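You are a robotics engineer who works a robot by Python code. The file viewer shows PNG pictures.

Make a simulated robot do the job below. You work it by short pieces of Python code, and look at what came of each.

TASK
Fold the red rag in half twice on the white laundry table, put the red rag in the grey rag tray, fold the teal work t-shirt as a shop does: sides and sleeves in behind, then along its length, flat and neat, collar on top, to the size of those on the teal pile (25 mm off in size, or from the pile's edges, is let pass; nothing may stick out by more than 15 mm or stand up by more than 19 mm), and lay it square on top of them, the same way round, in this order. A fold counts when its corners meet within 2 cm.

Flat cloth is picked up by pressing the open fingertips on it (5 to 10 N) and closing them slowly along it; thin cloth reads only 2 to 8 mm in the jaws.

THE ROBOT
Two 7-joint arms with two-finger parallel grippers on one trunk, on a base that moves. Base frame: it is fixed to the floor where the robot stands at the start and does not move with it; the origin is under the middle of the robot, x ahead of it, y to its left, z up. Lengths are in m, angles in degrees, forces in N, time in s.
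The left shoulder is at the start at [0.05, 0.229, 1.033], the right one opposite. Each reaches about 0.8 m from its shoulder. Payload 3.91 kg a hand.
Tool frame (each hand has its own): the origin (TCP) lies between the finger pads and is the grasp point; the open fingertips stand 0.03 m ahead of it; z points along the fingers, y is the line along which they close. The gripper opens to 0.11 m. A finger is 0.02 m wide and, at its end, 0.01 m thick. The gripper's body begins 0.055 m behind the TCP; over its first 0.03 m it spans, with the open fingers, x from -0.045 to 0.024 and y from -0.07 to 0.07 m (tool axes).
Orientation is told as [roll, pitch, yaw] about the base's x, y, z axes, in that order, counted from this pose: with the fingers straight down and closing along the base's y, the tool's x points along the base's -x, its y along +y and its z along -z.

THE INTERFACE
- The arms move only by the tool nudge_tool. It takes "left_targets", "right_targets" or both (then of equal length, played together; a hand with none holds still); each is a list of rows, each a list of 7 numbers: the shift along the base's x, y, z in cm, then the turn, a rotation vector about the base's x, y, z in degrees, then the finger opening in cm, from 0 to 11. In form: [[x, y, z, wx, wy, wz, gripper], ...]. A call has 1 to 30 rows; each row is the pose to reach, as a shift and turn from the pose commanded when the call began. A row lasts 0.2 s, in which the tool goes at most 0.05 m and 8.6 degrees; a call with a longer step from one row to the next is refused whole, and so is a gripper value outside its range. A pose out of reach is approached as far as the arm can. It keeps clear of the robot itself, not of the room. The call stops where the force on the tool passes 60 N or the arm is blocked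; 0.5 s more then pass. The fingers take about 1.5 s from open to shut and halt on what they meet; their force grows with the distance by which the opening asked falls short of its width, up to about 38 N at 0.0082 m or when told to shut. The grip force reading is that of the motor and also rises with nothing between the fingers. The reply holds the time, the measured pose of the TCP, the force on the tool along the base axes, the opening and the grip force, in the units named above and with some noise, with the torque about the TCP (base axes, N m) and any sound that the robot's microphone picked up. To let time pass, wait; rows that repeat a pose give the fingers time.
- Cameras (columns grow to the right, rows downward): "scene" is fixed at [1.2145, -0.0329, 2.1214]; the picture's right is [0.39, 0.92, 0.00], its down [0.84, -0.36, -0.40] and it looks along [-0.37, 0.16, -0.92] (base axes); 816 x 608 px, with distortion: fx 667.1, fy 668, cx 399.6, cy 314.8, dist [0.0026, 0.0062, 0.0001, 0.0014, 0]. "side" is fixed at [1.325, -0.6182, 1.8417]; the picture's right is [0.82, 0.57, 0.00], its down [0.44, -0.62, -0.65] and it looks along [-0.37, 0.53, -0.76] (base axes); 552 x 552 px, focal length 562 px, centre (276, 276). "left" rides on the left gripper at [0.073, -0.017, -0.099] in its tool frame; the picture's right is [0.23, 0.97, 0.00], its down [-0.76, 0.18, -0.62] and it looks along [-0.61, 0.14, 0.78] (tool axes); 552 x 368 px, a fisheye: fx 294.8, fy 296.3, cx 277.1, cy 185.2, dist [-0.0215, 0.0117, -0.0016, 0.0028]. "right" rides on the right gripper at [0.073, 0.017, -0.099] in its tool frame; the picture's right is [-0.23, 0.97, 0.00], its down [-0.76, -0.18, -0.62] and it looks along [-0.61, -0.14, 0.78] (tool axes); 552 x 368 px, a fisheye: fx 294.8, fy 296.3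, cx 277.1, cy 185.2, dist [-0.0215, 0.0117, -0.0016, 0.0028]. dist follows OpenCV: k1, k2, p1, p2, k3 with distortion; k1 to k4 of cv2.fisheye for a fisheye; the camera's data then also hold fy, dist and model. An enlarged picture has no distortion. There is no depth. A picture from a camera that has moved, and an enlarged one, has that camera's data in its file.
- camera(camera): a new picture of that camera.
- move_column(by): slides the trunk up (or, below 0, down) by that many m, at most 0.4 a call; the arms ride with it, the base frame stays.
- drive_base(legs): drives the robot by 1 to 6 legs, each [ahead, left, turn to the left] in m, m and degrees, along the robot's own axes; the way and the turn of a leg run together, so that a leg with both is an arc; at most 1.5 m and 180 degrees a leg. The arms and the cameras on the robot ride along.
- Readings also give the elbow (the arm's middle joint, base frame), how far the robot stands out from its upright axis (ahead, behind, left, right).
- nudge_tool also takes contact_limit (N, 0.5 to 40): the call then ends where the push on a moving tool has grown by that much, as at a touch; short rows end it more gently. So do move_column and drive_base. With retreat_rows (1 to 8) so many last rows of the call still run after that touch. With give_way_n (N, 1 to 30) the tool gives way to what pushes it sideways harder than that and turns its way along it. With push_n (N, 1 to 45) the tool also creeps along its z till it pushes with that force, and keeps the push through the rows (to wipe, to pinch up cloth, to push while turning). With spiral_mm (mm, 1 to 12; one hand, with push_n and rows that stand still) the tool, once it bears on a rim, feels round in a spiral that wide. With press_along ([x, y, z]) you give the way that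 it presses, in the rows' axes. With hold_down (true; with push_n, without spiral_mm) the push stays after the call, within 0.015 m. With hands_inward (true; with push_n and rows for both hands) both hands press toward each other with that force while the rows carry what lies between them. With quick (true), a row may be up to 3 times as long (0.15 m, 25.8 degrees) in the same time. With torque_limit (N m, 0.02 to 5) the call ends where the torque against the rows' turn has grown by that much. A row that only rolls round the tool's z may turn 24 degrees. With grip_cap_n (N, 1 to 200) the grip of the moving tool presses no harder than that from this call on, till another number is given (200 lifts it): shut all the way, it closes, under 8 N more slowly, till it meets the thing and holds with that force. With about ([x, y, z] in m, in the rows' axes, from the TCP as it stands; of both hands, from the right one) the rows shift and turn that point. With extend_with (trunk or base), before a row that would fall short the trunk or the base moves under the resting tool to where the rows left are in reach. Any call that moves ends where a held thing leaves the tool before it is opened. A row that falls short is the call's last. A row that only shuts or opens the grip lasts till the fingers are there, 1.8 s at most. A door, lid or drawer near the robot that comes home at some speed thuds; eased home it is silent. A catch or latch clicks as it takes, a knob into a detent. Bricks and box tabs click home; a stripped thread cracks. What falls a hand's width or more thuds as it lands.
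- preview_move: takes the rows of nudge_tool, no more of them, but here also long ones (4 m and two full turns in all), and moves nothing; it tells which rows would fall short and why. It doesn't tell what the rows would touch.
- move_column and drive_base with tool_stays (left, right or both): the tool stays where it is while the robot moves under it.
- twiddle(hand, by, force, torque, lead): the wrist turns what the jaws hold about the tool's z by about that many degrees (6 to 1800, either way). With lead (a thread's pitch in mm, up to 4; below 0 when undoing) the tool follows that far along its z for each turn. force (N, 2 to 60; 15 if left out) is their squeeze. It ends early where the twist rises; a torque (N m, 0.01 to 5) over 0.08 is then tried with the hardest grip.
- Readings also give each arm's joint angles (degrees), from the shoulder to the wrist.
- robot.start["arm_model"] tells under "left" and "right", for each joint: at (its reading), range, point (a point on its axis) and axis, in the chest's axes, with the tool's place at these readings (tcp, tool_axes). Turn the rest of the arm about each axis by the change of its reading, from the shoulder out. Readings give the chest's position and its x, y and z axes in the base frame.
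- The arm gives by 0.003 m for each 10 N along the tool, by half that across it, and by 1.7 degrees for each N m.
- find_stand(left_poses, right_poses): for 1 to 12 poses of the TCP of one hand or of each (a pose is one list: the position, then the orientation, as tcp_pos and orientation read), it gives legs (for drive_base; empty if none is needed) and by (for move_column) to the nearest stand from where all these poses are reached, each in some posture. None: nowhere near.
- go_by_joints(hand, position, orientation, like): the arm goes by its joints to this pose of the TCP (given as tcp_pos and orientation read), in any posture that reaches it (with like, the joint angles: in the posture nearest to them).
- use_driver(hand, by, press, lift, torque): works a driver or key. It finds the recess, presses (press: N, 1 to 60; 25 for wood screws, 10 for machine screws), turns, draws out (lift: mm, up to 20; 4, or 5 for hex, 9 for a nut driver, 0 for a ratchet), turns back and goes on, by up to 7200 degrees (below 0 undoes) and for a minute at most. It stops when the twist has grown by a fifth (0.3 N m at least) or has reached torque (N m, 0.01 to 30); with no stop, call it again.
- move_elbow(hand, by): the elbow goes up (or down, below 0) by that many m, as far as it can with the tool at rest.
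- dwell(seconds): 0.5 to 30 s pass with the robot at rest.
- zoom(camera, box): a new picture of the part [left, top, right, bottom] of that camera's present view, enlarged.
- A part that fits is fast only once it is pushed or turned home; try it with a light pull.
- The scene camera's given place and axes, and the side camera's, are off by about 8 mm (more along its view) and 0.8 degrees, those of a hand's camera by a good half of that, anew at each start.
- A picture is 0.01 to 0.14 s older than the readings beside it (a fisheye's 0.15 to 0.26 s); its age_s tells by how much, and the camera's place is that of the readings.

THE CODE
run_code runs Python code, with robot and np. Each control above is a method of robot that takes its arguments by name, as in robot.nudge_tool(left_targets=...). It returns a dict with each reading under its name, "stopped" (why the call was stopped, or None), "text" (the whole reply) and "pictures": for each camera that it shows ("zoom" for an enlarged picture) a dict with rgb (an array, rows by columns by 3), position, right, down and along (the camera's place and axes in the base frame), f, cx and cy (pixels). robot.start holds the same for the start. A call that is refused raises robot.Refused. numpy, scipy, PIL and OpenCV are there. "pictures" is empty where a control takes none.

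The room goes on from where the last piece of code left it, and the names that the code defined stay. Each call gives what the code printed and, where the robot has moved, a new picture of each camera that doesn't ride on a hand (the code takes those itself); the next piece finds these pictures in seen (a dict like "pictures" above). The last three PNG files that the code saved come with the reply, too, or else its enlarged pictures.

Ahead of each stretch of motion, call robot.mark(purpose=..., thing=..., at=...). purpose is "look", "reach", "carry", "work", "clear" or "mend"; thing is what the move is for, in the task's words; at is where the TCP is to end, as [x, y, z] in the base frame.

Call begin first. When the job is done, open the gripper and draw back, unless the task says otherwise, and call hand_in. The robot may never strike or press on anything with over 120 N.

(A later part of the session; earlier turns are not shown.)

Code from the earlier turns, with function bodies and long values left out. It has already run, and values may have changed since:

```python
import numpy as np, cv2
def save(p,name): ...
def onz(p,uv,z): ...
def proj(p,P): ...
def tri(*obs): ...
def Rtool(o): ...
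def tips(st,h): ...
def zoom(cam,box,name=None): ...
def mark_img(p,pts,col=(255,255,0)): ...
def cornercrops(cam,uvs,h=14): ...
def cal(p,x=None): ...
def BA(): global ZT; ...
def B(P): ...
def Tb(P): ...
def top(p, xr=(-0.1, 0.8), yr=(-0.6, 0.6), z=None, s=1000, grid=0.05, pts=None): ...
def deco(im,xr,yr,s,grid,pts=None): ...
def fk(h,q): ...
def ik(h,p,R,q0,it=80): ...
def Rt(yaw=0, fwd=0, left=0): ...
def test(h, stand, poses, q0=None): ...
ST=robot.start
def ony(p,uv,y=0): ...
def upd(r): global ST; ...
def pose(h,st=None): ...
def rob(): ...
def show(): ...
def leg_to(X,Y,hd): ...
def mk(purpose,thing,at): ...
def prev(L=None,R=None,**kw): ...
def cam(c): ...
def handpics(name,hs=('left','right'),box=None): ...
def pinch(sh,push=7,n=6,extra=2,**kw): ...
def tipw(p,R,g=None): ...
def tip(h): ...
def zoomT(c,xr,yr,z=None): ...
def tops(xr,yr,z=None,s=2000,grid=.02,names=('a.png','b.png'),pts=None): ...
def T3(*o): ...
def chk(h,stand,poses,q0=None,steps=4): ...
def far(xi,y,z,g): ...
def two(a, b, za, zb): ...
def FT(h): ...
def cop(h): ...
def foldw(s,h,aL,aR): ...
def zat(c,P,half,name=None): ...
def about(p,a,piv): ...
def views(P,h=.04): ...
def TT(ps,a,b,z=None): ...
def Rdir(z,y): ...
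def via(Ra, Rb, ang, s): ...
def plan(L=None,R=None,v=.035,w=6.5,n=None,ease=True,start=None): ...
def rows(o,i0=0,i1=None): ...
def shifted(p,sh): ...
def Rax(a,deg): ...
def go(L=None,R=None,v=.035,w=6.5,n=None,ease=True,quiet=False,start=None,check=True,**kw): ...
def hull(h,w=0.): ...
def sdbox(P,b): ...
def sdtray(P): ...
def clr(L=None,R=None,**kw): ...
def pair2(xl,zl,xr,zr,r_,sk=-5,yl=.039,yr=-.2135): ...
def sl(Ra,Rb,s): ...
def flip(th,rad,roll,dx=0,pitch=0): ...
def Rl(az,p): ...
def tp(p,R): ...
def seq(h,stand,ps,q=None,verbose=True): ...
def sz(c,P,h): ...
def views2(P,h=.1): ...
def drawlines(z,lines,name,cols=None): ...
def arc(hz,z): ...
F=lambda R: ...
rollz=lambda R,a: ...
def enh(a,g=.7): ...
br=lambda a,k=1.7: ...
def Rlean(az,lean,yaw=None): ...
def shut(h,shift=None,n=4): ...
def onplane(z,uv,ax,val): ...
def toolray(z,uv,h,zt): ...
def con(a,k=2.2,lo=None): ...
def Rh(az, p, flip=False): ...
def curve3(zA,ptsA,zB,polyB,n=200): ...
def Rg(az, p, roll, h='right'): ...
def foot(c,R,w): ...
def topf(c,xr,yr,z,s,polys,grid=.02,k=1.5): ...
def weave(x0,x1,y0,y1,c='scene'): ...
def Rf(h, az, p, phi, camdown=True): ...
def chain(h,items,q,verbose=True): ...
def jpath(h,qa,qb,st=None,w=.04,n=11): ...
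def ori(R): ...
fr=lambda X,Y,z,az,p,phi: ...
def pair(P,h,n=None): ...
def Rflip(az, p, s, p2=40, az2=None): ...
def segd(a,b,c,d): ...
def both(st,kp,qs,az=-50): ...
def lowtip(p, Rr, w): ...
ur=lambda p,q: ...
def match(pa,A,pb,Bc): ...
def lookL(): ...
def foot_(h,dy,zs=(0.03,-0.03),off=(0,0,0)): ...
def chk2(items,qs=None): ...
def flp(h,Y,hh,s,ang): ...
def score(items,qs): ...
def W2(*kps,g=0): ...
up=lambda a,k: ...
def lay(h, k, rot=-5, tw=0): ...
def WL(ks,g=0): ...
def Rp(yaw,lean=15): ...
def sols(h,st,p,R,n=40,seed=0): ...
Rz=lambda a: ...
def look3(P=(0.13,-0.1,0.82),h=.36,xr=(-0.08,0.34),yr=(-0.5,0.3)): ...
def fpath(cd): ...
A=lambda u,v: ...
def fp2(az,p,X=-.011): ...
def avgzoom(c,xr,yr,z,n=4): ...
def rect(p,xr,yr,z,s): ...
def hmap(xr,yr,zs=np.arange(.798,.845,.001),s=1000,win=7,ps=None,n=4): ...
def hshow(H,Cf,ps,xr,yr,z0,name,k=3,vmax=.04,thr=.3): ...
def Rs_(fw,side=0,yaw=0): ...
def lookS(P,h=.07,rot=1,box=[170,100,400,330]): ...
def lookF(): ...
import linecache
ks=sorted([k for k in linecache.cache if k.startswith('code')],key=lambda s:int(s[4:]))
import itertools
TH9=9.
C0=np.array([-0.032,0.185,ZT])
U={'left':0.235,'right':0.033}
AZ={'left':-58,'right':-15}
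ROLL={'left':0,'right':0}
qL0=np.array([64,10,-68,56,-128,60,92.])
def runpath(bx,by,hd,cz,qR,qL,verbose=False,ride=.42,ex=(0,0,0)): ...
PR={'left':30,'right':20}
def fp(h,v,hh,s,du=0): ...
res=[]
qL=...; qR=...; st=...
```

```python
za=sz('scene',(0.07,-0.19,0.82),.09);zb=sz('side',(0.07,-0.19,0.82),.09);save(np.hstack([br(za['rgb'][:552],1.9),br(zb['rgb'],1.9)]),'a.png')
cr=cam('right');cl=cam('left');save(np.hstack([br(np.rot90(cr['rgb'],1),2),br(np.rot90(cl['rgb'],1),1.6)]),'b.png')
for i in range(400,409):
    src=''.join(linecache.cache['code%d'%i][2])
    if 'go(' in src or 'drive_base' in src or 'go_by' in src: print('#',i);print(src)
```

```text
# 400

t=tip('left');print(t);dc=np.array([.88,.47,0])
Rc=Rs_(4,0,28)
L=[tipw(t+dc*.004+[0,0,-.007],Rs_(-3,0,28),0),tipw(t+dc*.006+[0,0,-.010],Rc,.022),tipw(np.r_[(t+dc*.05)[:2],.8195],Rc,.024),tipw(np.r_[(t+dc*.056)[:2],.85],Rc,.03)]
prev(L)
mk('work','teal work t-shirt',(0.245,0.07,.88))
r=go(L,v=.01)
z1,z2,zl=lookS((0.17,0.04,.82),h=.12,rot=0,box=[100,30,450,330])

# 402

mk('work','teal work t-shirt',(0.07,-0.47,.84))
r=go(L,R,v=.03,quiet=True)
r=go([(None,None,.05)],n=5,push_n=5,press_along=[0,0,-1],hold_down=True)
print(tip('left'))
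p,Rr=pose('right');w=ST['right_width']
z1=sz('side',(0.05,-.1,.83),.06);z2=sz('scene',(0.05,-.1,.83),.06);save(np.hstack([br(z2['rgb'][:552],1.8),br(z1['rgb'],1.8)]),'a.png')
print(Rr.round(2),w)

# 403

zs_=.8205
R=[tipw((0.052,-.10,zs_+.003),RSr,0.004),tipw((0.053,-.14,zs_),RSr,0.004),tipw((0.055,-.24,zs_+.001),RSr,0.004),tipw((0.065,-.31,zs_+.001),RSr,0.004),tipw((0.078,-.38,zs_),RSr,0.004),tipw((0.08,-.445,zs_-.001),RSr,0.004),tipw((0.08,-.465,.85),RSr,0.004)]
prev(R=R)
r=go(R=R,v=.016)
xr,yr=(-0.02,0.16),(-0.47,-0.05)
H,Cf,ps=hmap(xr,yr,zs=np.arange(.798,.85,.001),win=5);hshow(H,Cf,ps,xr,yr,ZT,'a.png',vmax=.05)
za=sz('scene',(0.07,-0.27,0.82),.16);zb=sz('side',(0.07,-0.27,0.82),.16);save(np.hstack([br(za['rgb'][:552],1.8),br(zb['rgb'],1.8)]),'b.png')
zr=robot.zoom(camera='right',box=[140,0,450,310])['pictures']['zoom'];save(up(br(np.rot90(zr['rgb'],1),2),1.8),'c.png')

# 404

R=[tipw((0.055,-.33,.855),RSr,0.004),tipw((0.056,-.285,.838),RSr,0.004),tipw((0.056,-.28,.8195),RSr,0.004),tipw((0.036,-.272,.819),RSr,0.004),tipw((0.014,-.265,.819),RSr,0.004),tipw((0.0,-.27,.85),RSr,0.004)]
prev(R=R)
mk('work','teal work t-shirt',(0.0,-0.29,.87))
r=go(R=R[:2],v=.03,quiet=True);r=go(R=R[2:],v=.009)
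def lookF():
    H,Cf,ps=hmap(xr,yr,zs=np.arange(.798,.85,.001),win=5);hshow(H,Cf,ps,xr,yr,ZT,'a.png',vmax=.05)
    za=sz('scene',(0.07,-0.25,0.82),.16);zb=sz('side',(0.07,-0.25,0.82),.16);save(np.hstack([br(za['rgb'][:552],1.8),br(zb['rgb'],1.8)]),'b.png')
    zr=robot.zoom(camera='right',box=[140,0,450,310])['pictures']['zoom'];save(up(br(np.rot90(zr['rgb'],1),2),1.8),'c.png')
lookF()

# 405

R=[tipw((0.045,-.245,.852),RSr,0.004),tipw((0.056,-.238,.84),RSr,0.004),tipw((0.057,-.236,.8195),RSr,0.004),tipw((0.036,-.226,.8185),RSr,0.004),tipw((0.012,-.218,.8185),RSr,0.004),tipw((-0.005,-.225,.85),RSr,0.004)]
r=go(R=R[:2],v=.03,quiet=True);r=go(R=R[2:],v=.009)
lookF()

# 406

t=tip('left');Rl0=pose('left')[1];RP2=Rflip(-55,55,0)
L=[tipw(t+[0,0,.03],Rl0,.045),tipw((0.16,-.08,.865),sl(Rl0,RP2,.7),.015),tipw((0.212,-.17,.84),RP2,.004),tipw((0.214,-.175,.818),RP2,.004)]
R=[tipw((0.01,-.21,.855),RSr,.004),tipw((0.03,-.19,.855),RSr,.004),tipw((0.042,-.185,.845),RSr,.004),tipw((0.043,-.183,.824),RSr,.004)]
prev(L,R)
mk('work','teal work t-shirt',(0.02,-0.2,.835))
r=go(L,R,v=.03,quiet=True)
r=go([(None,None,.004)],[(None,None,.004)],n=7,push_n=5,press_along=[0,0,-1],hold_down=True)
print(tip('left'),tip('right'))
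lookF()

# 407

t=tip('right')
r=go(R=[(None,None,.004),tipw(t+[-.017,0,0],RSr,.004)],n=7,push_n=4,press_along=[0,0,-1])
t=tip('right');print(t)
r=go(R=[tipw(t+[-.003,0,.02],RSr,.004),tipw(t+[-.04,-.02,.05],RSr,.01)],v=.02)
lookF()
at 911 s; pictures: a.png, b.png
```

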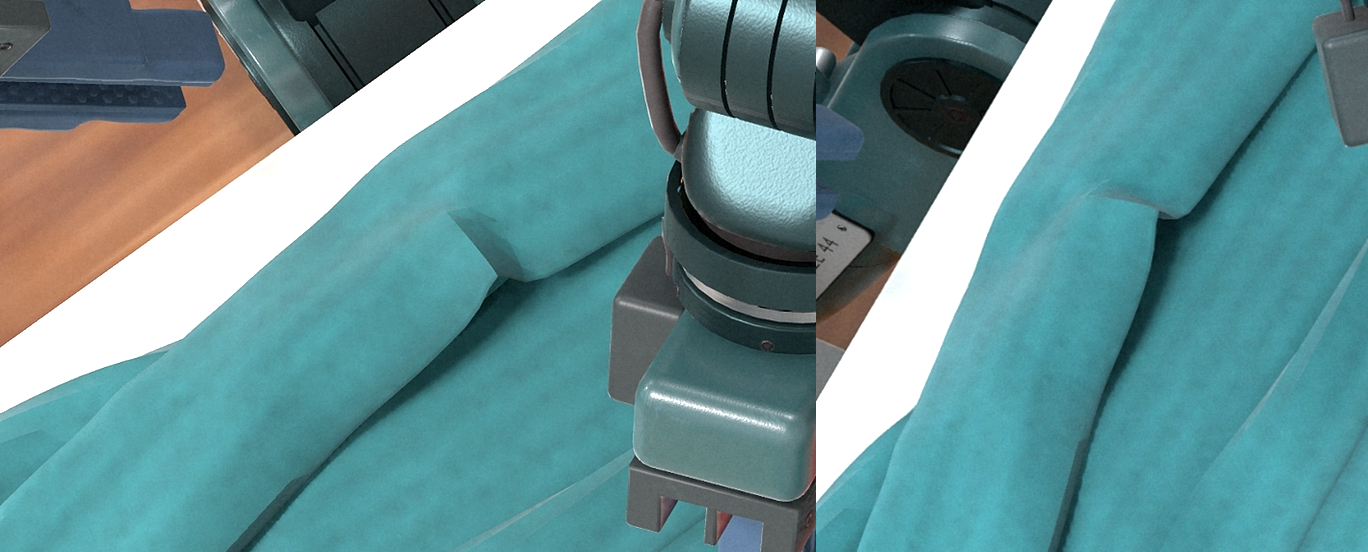

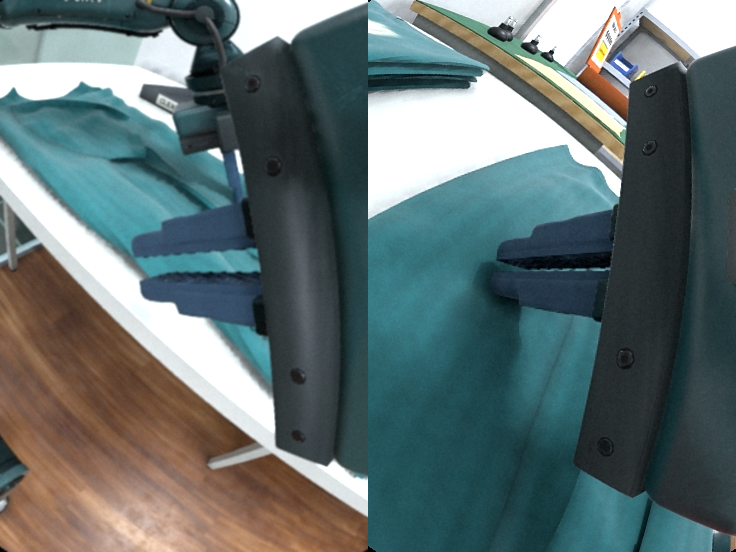

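```python
t=tip('left');Rl0=pose('left')[1]
RU=Rt(200)
print(RU.round(2))
PD=np.array([0.11,0.05,0.826])
L=[tipw(t+[-.003,.005,.03],Rl0,.015),tipw((0.15,-0.04,.862),sl(Rl0,RU,.7),.06),tipw(PD+[0,0,.02],RU,.08),tipw(PD,RU,.08)]
prev(L);clr(L)
mk('work','teal work t-shirt',(0.11,0.05,.85))
r=go(L,v=.03,quiet=True)
r=go([(None,None,.08)],n=5,push_n=5,press_along=[0,0,-1],hold_down=True)
print(tip('left'))
z1,z2=look3()
```

```text
[[ 0.94  0.34  0.  ]
 [ 0.34 -0.94  0.  ]
 [ 0.    0.   -1.  ]]
11 rows; every row is in reach
clear {'left': {'fing-slab': 0.004}}
t 914.8 stopped None robot [-0.358 -0.001  1.85   1.102]
  left [0.11   0.0503 0.8426] z [-0.01 -0.   -1.  ] y [ 0.35 -0.94 -0.  ] w 0.0795 F [0.1 0.3 0.4] gf 0.1 elb [-0.03  0.31  1.  ] [  70   17  -75   87 -109   97   85]
  right [-0.0203 -0.2214  0.8808] z [ 0.2   0.64 -0.74] y [0.23 0.71 0.67] w 0.0102 F [-0.1 -0.7 -0.4] gf 0.1 elb [-0.18 -0.46  1.27] [-27 130 -12 134  22  15 143]
[0.1097 0.0502 0.8126]
at 915 s; pictures: scene, side, a.png, b.png
```

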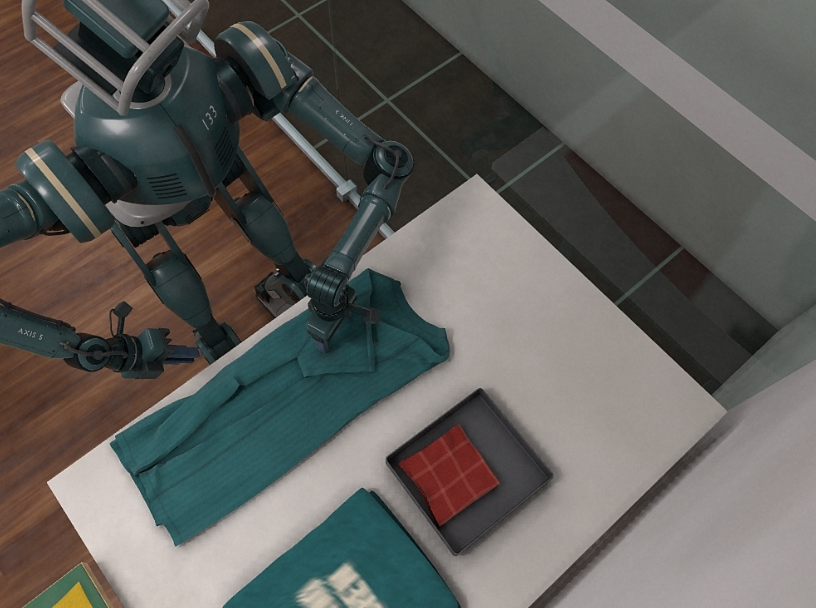

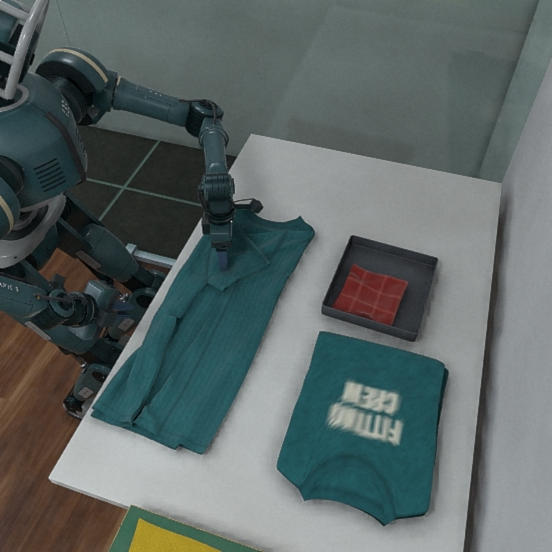

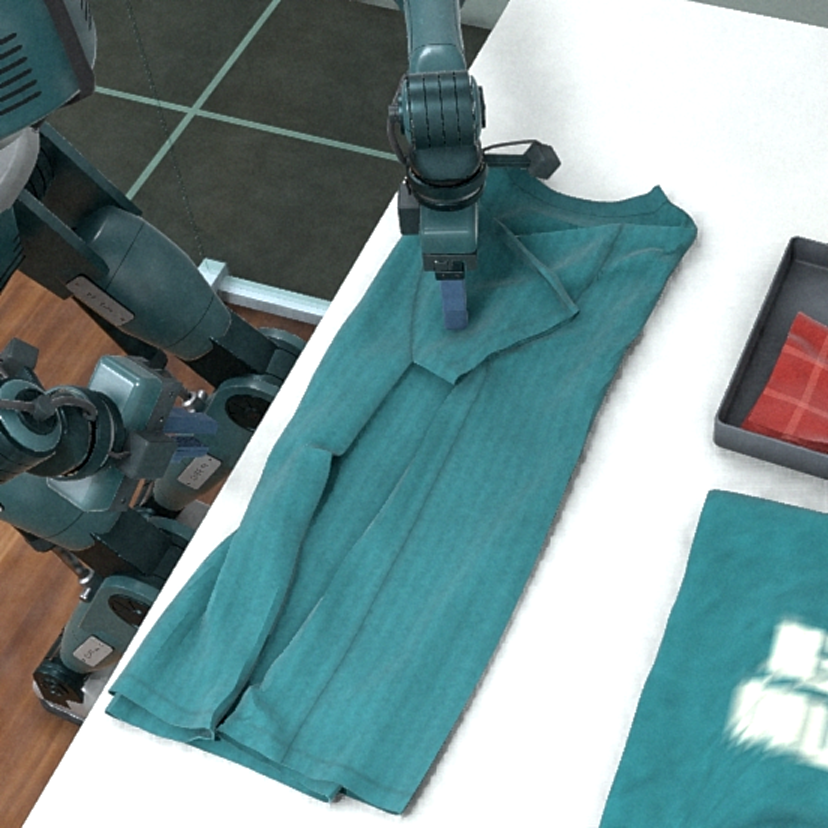

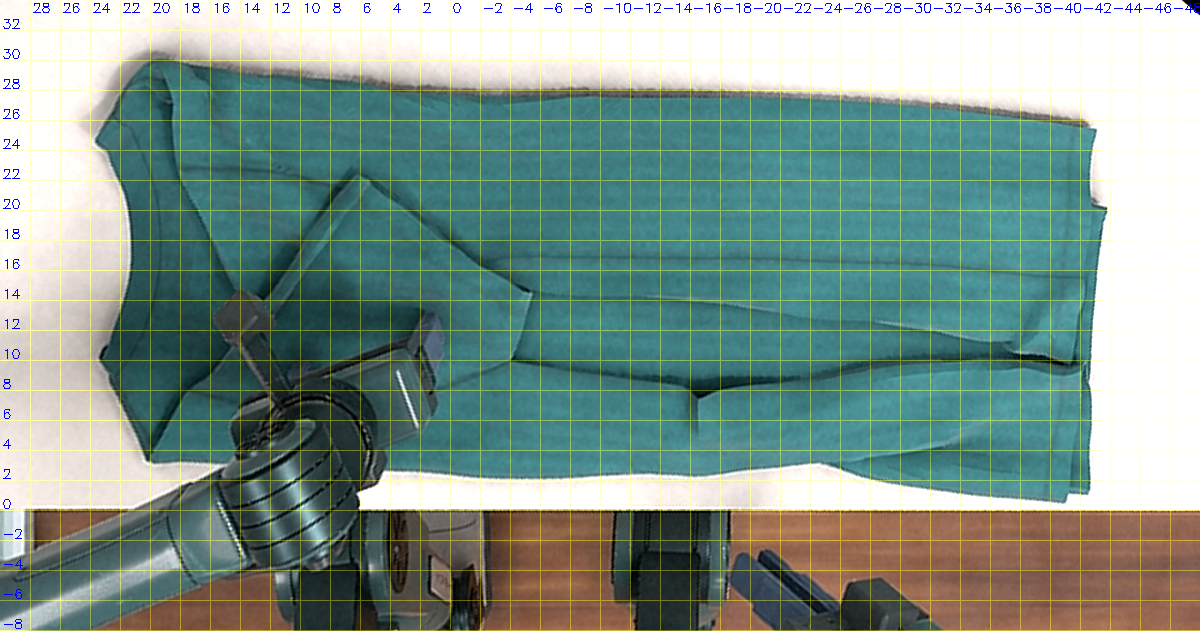

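```python
t=tip('left');pv=np.array([.15,-.22,t[2]])
L=[(None,None,.08)]+[tipw(pv+Rz(a)@(t-pv),Rz(a)@RU,.08) for a in (3,6,9.3)]
mk('work','teal work t-shirt',(0.067,0.04,.84))
r=go([(None,None,.08)],n=4,push_n=5,press_along=[0,0,-1],hold_down=True)
t=tip('left');pv[2]=t[2]
if ST['left_force'][2]>3 if 'left_force' in ST else True:
    L=[tipw(pv+Rz(a)@(t-pv),Rz(a)@RU,.08) for a in (3,6,9.3)]
    r=go(L,n=9,push_n=5,press_along=[0,0,-1],hold_down=True)
z1,z2=look3()
```

```text
t 916.0 stopped None robot [-0.358 -0.001  1.85   1.102]
  left [0.11   0.0501 0.8359] z [-0.01 -0.   -1.  ] y [ 0.35 -0.94 -0.  ] w 0.0795 F [-0.1 -0.1  3.5] gf 0.1 elb [-0.03  0.31  1.  ] [  69   17  -76   87 -110   96   85]
  right [-0.0204 -0.2214  0.8809] z [ 0.21  0.64 -0.74] y [0.23 0.71 0.67] w 0.0102 F [ 0.4 -0.4 -0.6] gf 0.1 elb [-0.18 -0.46  1.27] [-27 130 -12 134  22  15 143]
t 918.4 stopped None robot [-0.358 -0.001  1.85   1.102]
  left [0.0676 0.0401 0.8357] z [ 0.  0. -1.] y [ 0.48 -0.88  0.  ] w 0.0795 F [1.4 0.4 4.7] gf 0.2 elb [-0.04  0.32  0.99] [  67   18  -76   97 -111   99  101]
  right [-0.0204 -0.2214  0.8808] z [ 0.2   0.64 -0.74] y [0.23 0.71 0.67] w 0.0102 F [-0.1 -0.6 -0.4] gf 0.2 elb [-0.18 -0.46  1.27] [-27 130 -12 134  22  15 143]
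at 918 s; pictures: scene, side, a.png, b.png
```

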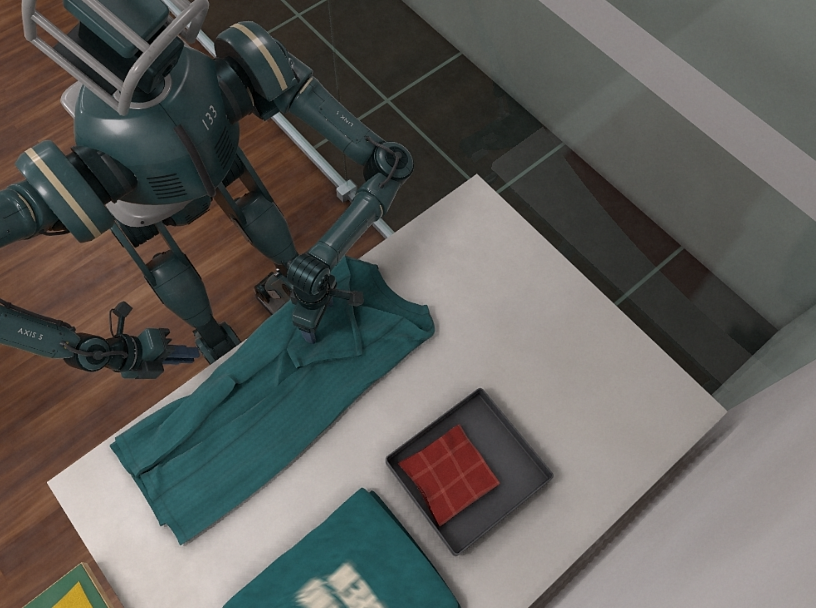

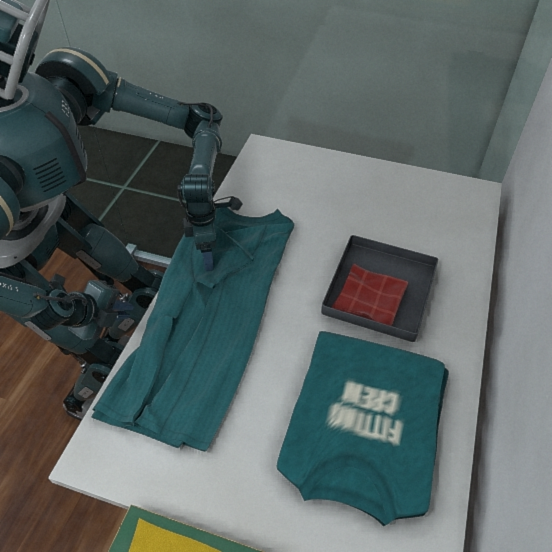

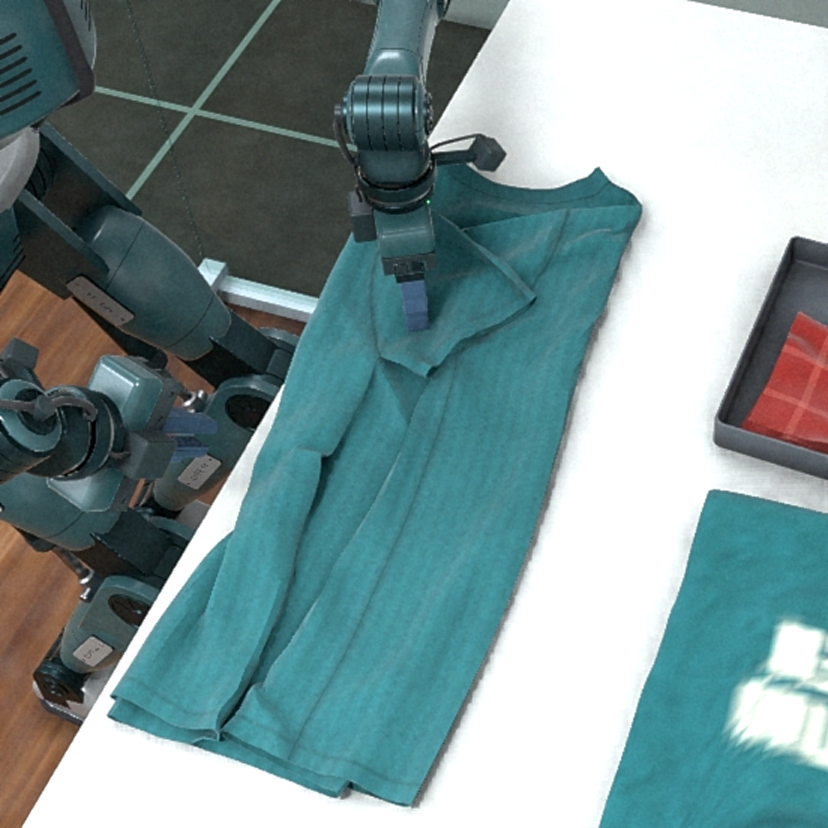

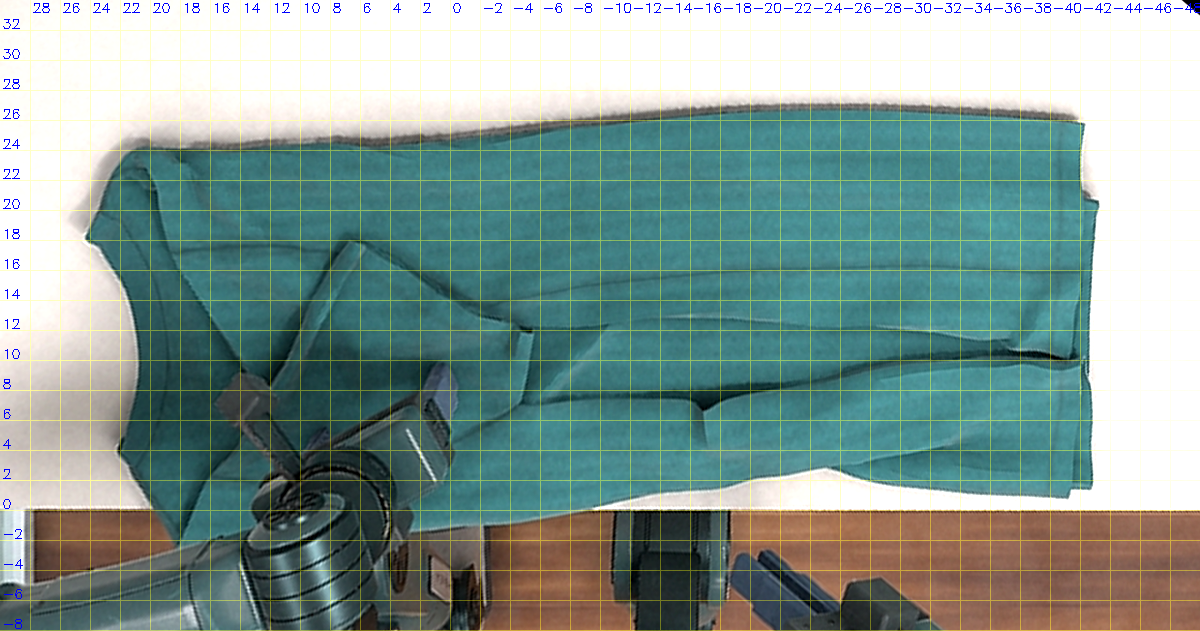

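```python
TH9=6.;C0=np.array([-0.027,0.183,ZT]);AZ['right']=2;PR['right']=20;ROLL['right']=180
U={'left':0.235,'right':0.028}
S0=(-.44,.02,-5,1.04)
pR,RgR=fp('right',-.04,.012,0);print(pR,RgR.round(2))
preR=pR-np.array([np.cos(np.radians(8)),np.sin(np.radians(8)),0])*.10+[0,0,.03]
e,m,qR,el=chk('right',S0,[tp(preR,RgR)],q0=[60,0,-90,100,0,-100,10],steps=6);print(e,m,qR.round(),el)
for m,q,el in sols('right',S0,preR,RgR,n=40)[:10]: print(round(m),q.round(),el.round(2))
RGl=Rz(TH9)@Rflip(-60,30,0)
qL=chain('left',[(S0,(0.15,0.29,.865),RGl),(S0,(0.15,0.27,.845),RGl),(S0,(0.215,0.15,.835),RGl)],np.array(ST['left_joint angles'],float))
jpath('right',ST['right_joint angles'],qR,st=S0)
```

```text
[0.005  0.1461 0.81  ] [[ 0.14 -0.34  0.93]
 [-0.99 -0.05  0.13]
 [ 0.   -0.94 -0.34]]
2.3374342173613947e-05 3.9293972126762355 [  43.   -9.  -95.  116.  -28. -111.  -16.] [[-0.199  -0.1628  0.8177]]
14 [  26.   -9.  -86.  116.  -43. -101.  -31.] [-0.27 -0.16  0.77]
14 [ 24.  -9. -85. 116. -44. -99. -32.] [-0.28 -0.16  0.76]
13 [ 15. -10. -81. 116. -50. -93. -39.] [-0.32 -0.15  0.75]
11 [  6. -12. -77. 116. -55. -86. -44.] [-0.37 -0.13  0.74]
11 [  5. -12. -76. 116. -56. -85. -45.] [-0.37 -0.13  0.74]
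10 [  1. -13. -74. 116. -59. -81. -47.] [-0.39 -0.12  0.74]
9 [ -2. -14. -73. 116. -60. -78. -49.] [-0.41 -0.12  0.74]
8 [  35.   -9.  -91.  116.  -35. -107.  -23.] [-0.23 -0.16  0.79]
8 [ -6. -15. -71. 116. -62. -74. -51.] [-0.43 -0.11  0.75]
7 [ -9. -16. -70. 116. -63. -72. -52.] [-0.44 -0.11  0.75]
   [0.15  0.29  0.865] err 0.0 marg 54 [ 37.  67. -32.  90. -67.  51.  40.] elb [-0.25  0.52  0.94]
   [0.15  0.27  0.845] err 0.0 marg 52 [ 36.  65. -34.  92. -70.  48.  42.] elb [-0.25  0.51  0.93]
   [0.215 0.15  0.835] err 0.0 marg 62 [ 51.  45. -46.  82. -89.  46.  55.] elb [-0.17  0.43  0.91]
0.0 [-0.124 -0.223  0.797] [ 0.28  0.61 -0.74] slab 0.107 maxX -0.086
0.1 [-0.096 -0.278  0.775] [ 0.5   0.48 -0.72] slab 0.082 maxX -0.082
0.2 [-0.082 -0.311  0.743] [ 0.63  0.34 -0.7 ] slab 0.072 maxX -0.071
0.3 [-0.073 -0.315  0.705] [ 0.7   0.22 -0.68] slab 0.081 maxX -0.065
0.4 [-0.064 -0.288  0.669] [ 0.72  0.15 -0.68] slab 0.093 maxX -0.055
0.5 [-0.051 -0.233  0.646] [ 0.73  0.11 -0.68] slab 0.078 maxX -0.039
0.6 [-0.038 -0.159  0.645] [ 0.74  0.09 -0.67] slab 0.056 maxX -0.023
0.7 [-0.031 -0.076  0.667] [ 0.76  0.1  -0.64] slab 0.043 maxX -0.013
0.8 [-0.035  0.005  0.712] [ 0.81  0.1  -0.58] slab 0.037 maxX -0.016
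0.9 [-0.055  0.076  0.772] [ 0.87  0.12 -0.48] slab 0.04 maxX -0.04
1.0 [-0.094  0.132  0.84 ] [ 0.93  0.13 -0.34] slab 0.102 maxX -0.082
at 918 s; pictures: none, as the robot has not moved
```

```python
def fpx(h,C,th,v,hh,s,du=0):
    global C0,TH9
    C0=np.array([C[0],C[1],ZT]);TH9=th;return fp(h,v,hh,s,du)
CA=(-0.027,0.183);CB=(0.022,0.20)
def runall(st,verbose=False,ride=.44,exy=0.):
    bx,by,hd,cz=st;S1=(bx,by-ride-exy,hd,cz)
    items=[(st,(0.15,0.285,.86),fpx('right',CA,6,-.04,.02,0,-.07)),
      (st,(0.215,0.15,.835),fpx('right',CA,6,-.04,.012,0)),
      (st,(0.215,0.15,.835),fpx('right',CA,6,-.08,.15,.2,.05))]
    items=[(s_,(np.array(l),RGl),r) for s_,l,r in items]
    for s_,kp in [(st,(-.07,.06,.25)),(st,(-.095,.07,.5)),(S1,(-.095-ride,.115,.5)),(S1,(-.56,.10,.62)),(S1,(-.58,.07,.72)),(S1,(-.595,.04,.82))]:
        items.append((s_,fpx('left',CB,1,*kp),fpx('right',CB,1,*kp)))
    qs={'left':np.array(ST['left_joint angles'],float),'right':np.array([50,-5,-92,100,-15,-100,-5.])};E=0;M={'left':99,'right':99};D=9;EY=-9
    for s_,l,r in items:
        pts=[];o=[]
        for h,pp_ in (('left',l),('right',r)):
            e,m,qs[h],el=chk(h,s_,[tp(*pp_)],q0=qs[h],steps=3);P,_,pp,_=fk(h,qs[h]);pts.append([pp[3],pp[5],P]);E=max(E,e);M[h]=min(M[h],m)
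            if h=='left': EY=max(EY,el[0,1])
            o.append(f"{h[0]} e{e:.3f} m{m:.0f} {qs[h].round().astype(int)} el{el[0].round(2)}")
        d=min(segd(pts[0][i],pts[0][i+1],pts[1][j],pts[1][j+1]) for i in(0,1) for j in(0,1));D=min(D,d)
        if verbose: print(np.round(s_,2),*o,round(d,3))
    return E,M['left'],M['right'],D,EY
res=[]
for st in itertools.product((-.44,-.48,-.52),(-0.02,0.02,.06),(-8,-3,2),(1.04,1.12)):
    r=runall(st);res.append((min(r[1],r[2])-1000*r[0]-300*max(0,r[4]-.49),st,np.round(r,3).tolist()))
for r in sorted(res,key=lambda x:-x[0])[:12]: print(r[1:])
```

```text
((-0.44, -0.02, -3, 1.04), [0.0, 7.672, 9.345, 0.145, 0.474])
((-0.44, -0.02, -8, 1.12), [0.0, 20.591, 6.266, 0.187, 0.477])
((-0.44, -0.02, -8, 1.04), [0.0, 24.128, 5.342, 0.167, 0.487])
((-0.44, 0.02, -8, 1.04), [0.0, 11.503, 10.84, 0.158, 0.522])
((-0.44, -0.02, -3, 1.12), [0.006, 5.424, 10.626, 0.177, 0.463])
((-0.44, 0.02, -8, 1.12), [0.005, 6.327, 13.788, 0.182, 0.512])
((-0.48, -0.02, -8, 1.04), [0.011, 5.577, 4.892, 0.135, 0.463])
((-0.44, -0.02, 2, 1.04), [0.015, 3.0, 7.072, 0.142, 0.46])
((-0.48, -0.02, -8, 1.12), [0.018, 5.502, 4.759, 0.173, 0.451])
((-0.44, 0.02, -3, 1.04), [0.013, 3.0, 8.224, 0.148, 0.508])
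((-0.44, -0.02, 2, 1.12), [0.022, 3.0, 12.902, 0.175, 0.448])
((-0.44, 0.02, -3, 1.12), [0.02, 3.0, 14.587, 0.179, 0.498])
at 918 s; pictures: none, as the robot has not moved
```

```python
S0=(-.44,0.0,-6,1.10)
print(runall(S0,True))
pR,RgR=fpx('right',CA,6,-.04,.03,0,-.075)
e,m,qR,el=chk('right',S0,[tp(pR,RgR)],q0=[50,-5,-92,100,-15,-100,-5.],steps=6);print(pR,e,m,qR.round(),el)
jpath('right',ST['right_joint angles'],qR,st=S0)
```

```text
[-0.44  0.   -6.    1.1 ] l e0.000 m59 [ 30  67 -34  85 -59  46  27] el[-0.26  0.49  0.99] r e0.000 m13 [  45  -10 -103   99  -24 -100   -1] el[-0.2  -0.18  0.88] 0.288
[-0.44  0.   -6.    1.1 ] l e0.000 m67 [ 46  47 -47  77 -80  41  43] el[-0.17  0.42  0.95] r e0.000 m12 [  51  -11 -100   89  -19  -89    1] el[-0.18 -0.18  0.91] 0.213
[-0.44  0.   -6.    1.1 ] l e0.000 m67 [ 46  47 -47  77 -80  41  43] el[-0.17  0.42  0.95] r e0.000 m16 [ 54  -7 -80 100 -18 -90  17] el[-0.16 -0.2   0.92] 0.187
[-0.44  0.   -6.    1.1 ] l e0.000 m58 [  68   37  -63   69 -105   57   47] el[-0.11  0.37  1.01] r e0.000 m12 [ 45 -11 -87  86 -30 -87  37] el[-0.19 -0.18  0.89] 0.206
[-0.44  0.   -6.    1.1 ] l e0.000 m37 [  78   27  -78   70 -127   72   52] el[-0.07  0.32  1.05] r e0.000 m14 [ 35  -9 -78  91 -42 -82  73] el[-0.23 -0.19  0.85] 0.197
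[-0.44 -0.44 -6.    1.1 ] l e0.000 m40 [  82   26  -76   68 -124   75   49] el[-0.07 -0.13  1.07] r e0.000 m13 [ 39 -10 -75  94 -38 -85  68] el[-0.21 -0.62  0.87] 0.189
[-0.44 -0.44 -6.    1.1 ] l e0.000 m34 [  85   15  -82   56 -126   81   42] el[-0.06 -0.19  1.08] r e0.000 m15 [ 31  -8 -70  97 -42 -80  85] el[-0.24 -0.63  0.84] 0.189
[-0.44 -0.44 -6.    1.1 ] l e0.000 m26 [  84    3  -88   42 -129   82   35] el[-0.06 -0.25  1.07] r e0.000 m17 [ 25  -6 -66  98 -46 -74 102] el[-0.27 -0.64  0.83] 0.188
[-0.44 -0.44 -6.    1.1 ] l e0.002 m7 [  81  -16  -92   10 -131   77   21] el[-0.09 -0.35  1.05] r e0.000 m18 [ 19  -5 -62  97 -48 -69 118] el[-0.3  -0.64  0.81] 0.172
(np.float64(0.0016772087138283204), np.float64(7.124864968155057), np.float64(11.629670831071016), np.float64(0.1723739003863594), np.float64(0.4930827019153256))
[-0.0696  0.1383  0.828 ] 5.31283473518969e-06 12.622833827852844 [  45.  -10. -102.  101.  -24. -101.   -3.] [[-0.1969 -0.1803  0.8844]]
0.0 [-0.129 -0.248  0.857] [ 0.29  0.6  -0.74] slab 0.134 maxX -0.09
0.1 [-0.098 -0.313  0.833] [ 0.52  0.46 -0.72] slab 0.097 maxX -0.083
0.2 [-0.086 -0.356  0.794] [ 0.64  0.31 -0.7 ] slab 0.075 maxX -0.073
0.3 [-0.081 -0.364  0.744] [ 0.68  0.19 -0.7 ] slab 0.07 maxX -0.07
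0.4 [-0.075 -0.335  0.694] [ 0.69  0.12 -0.72] slab 0.09 maxX -0.065
0.5 [-0.064 -0.275  0.658] [ 0.67  0.09 -0.73] slab 0.087 maxX -0.054
0.6 [-0.05  -0.192  0.644] [ 0.67  0.09 -0.74] slab 0.062 maxX -0.035
0.7 [-0.038 -0.101  0.658] [ 0.7   0.09 -0.71] slab 0.04 maxX -0.019
0.8 [-0.034 -0.01   0.697] [ 0.75  0.1  -0.65] slab 0.042 maxX -0.013
0.9 [-0.043  0.071  0.756] [ 0.84  0.11 -0.53] slab 0.026 maxX -0.026
1.0 [-0.07   0.138  0.828] [ 0.93  0.13 -0.34] slab 0.076 maxX -0.058
at 918 s; pictures: none, as the robot has not moved
```

```python
t=tip('left');Rl0=pose('left')[1];tr=tip('right');Rr0=pose('right')[1]
RGl=Rz(6)@Rflip(-60,30,0)
L=[tipw(t+[0,0,.035],Rl0,.08),tipw((0.13,0.15,.885),sl(Rl0,Rz(8)@RGl,.4),.07),tipw((0.19,0.27,.89),sl(Rl0,Rz(8)@RGl,.75),.06)]
R=[tipw(tr+[0,.003,.02],Rr0,.015),tipw(tr+[0.005,.02,.07],Rr0,.03),tipw(tr+[0.01,.04,.105],Rr0,.045)]
prev(L,R)
st=tuple(rob());chain('left',[(st,(0.13,0.15,.885),sl(Rl0,Rz(8)@RGl,.4)),(st,(0.19,0.27,.89),sl(Rl0,Rz(8)@RGl,.75))],np.array(ST['left_joint angles'],float))
mk('reach','teal work t-shirt',(0.14,0.22,.91))
r=go(L,R,v=.035)
upd(robot.drive_base(legs=[leg_to(-0.44,0.0,-6)]));show()
z1,z2=look3()
```

```text
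11 rows; every row is in reach
   [0.13  0.15  0.885] err 0.0 marg 31 [  61.   44.  -56.  109. -108.   84.   88.] elb [-0.11  0.44  1.  ]
   [0.19 0.27 0.89] err 0.0 marg 47 [ 47.  60. -42.  97. -91.  59.  61.] elb [-0.19  0.49  1.  ]
t 921.1 stopped None robot [-0.358 -0.001  1.85   1.102]
  left [0.1748 0.2858 0.9098] z [ 0.47 -0.53 -0.71] y [ 0.44 -0.55  0.71] w 0.0607 F [-0.   0.2  0.1] gf 0.0 elb [-0.19  0.5   1.01] [ 51  61 -48  97 -88  57  61]
  right [-0.0099 -0.1814  0.9862] z [ 0.2   0.63 -0.75] y [0.23 0.71 0.66] w 0.0452 F [-0.3 -0.9 -0.1] gf 0.0 elb [-0.23 -0.39  1.35] [-11 147  -7 137  27  26 159]
t 922.4 stopped None robot [-0.439  0.002 -5.85   1.102]
  left [0.1277 0.2115 0.9088] z [ 0.39 -0.59 -0.71] y [ 0.36 -0.61  0.71] w 0.0607 F [0.1 0.3 0.2] gf 0.1 elb [-0.21  0.47  1.01] [ 51  61 -48  97 -88  57  61]
  right [-0.1194 -0.2268  0.9857] z [ 0.29  0.6  -0.75] y [0.33 0.67 0.67] w 0.0452 F [-0.2 -0.4 -0.2] gf 0.0 elb [-0.36 -0.41  1.35] [-11 147  -8 137  27  25 159]
Traceback (most recent call last):
  File "code428", line 10, in <module>
    z1,z2=look3()
          ~~~~~^^
  File "code369", line 6, in look3
    z1=sz('side',P,h);z2=zoomT('scene',xr,yr,.806)
                         ~~~~~^^^^^^^^^^^^^^^^^^^^
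  File "code17", line 3, in zoomT
    z=ZT if z is None else z;base=cal(S0[c])
                                      ~~^^^
TypeError: tuple indices must be integers or slices, not str
at 922 s; pictures: scene, side, 2619_zoom.png
```

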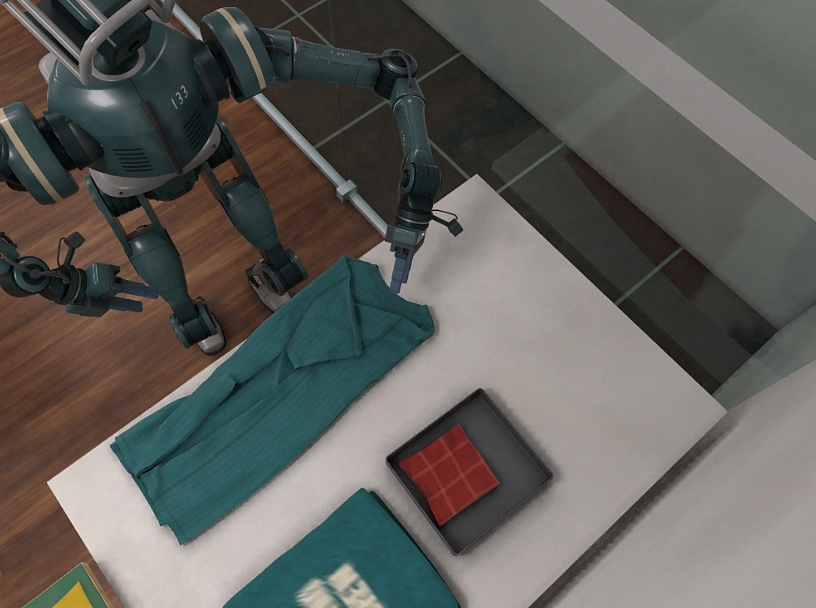

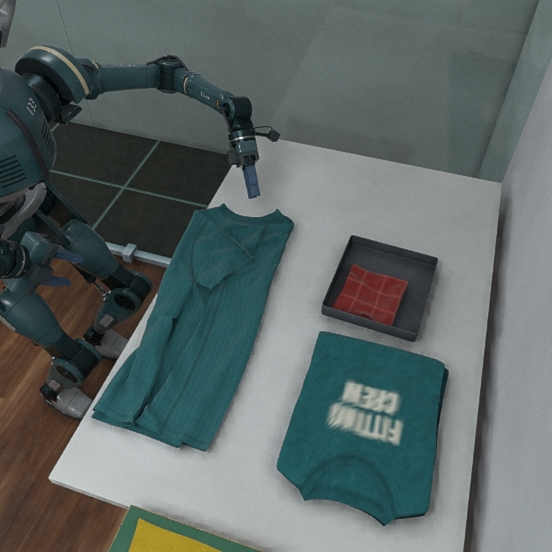

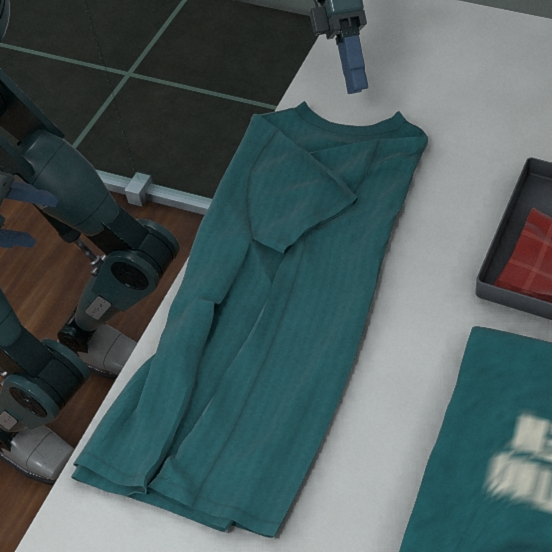

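```python
import re,types
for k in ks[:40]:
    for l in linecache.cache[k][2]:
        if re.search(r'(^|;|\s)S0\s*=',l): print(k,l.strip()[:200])
mine={'S0','U','PR','ROLL','C0','TH9','CA','CB','AZ','res','fp','RU','PD','pv','ks','src','H','Cf','ps','st','e','m','t','tr','L','R','z','f','n','k','i','r','pR','qR','qL','el','row','az','pr','bx','by','hd','cz','roll','S','q','l','s'}
import dis
def gl(c):
    o={i.argval for i in dis.get_instructions(c) if i.opname=='LOAD_GLOBAL'}
    for x in c.co_consts:
        if isinstance(x,types.CodeType): o|=gl(x)
    return o
for nm,fn in list(globals().items()):
    if isinstance(fn,types.FunctionType) and fn.__code__.co_filename.startswith('code'):
        c=gl(fn.__code__)&mine
        if c: print(nm,c)
```

```text
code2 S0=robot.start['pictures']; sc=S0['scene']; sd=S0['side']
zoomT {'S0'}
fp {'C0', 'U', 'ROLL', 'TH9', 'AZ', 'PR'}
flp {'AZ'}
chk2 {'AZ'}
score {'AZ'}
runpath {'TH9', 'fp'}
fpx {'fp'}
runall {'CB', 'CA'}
at 922 s; pictures: none, as the robot has not moved
```

```python
S0=robot.start['pictures']
xr,yr=(-0.05,0.27),(-0.2,0.28)
H,Cf,ps=hmap(xr,yr,zs=np.arange(.785,.845,.001),win=5)
try: hshow(H,Cf,ps,xr,yr,ZT,'a.png',vmax=.05,k=3)
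except Exception as e: print(e)
z2=zoomT('scene',(-0.06,0.27),(0.0,0.28),.806);save(br(top(z2,(-0.06,0.27),(0.0,0.28),0.806,3000,.02),1.7),'b.png')
na,nb=pair((-0.01,0.17,0.805),.06,'c.png')
```

```text
at 922 s; pictures: a.png, b.png, c.png
```

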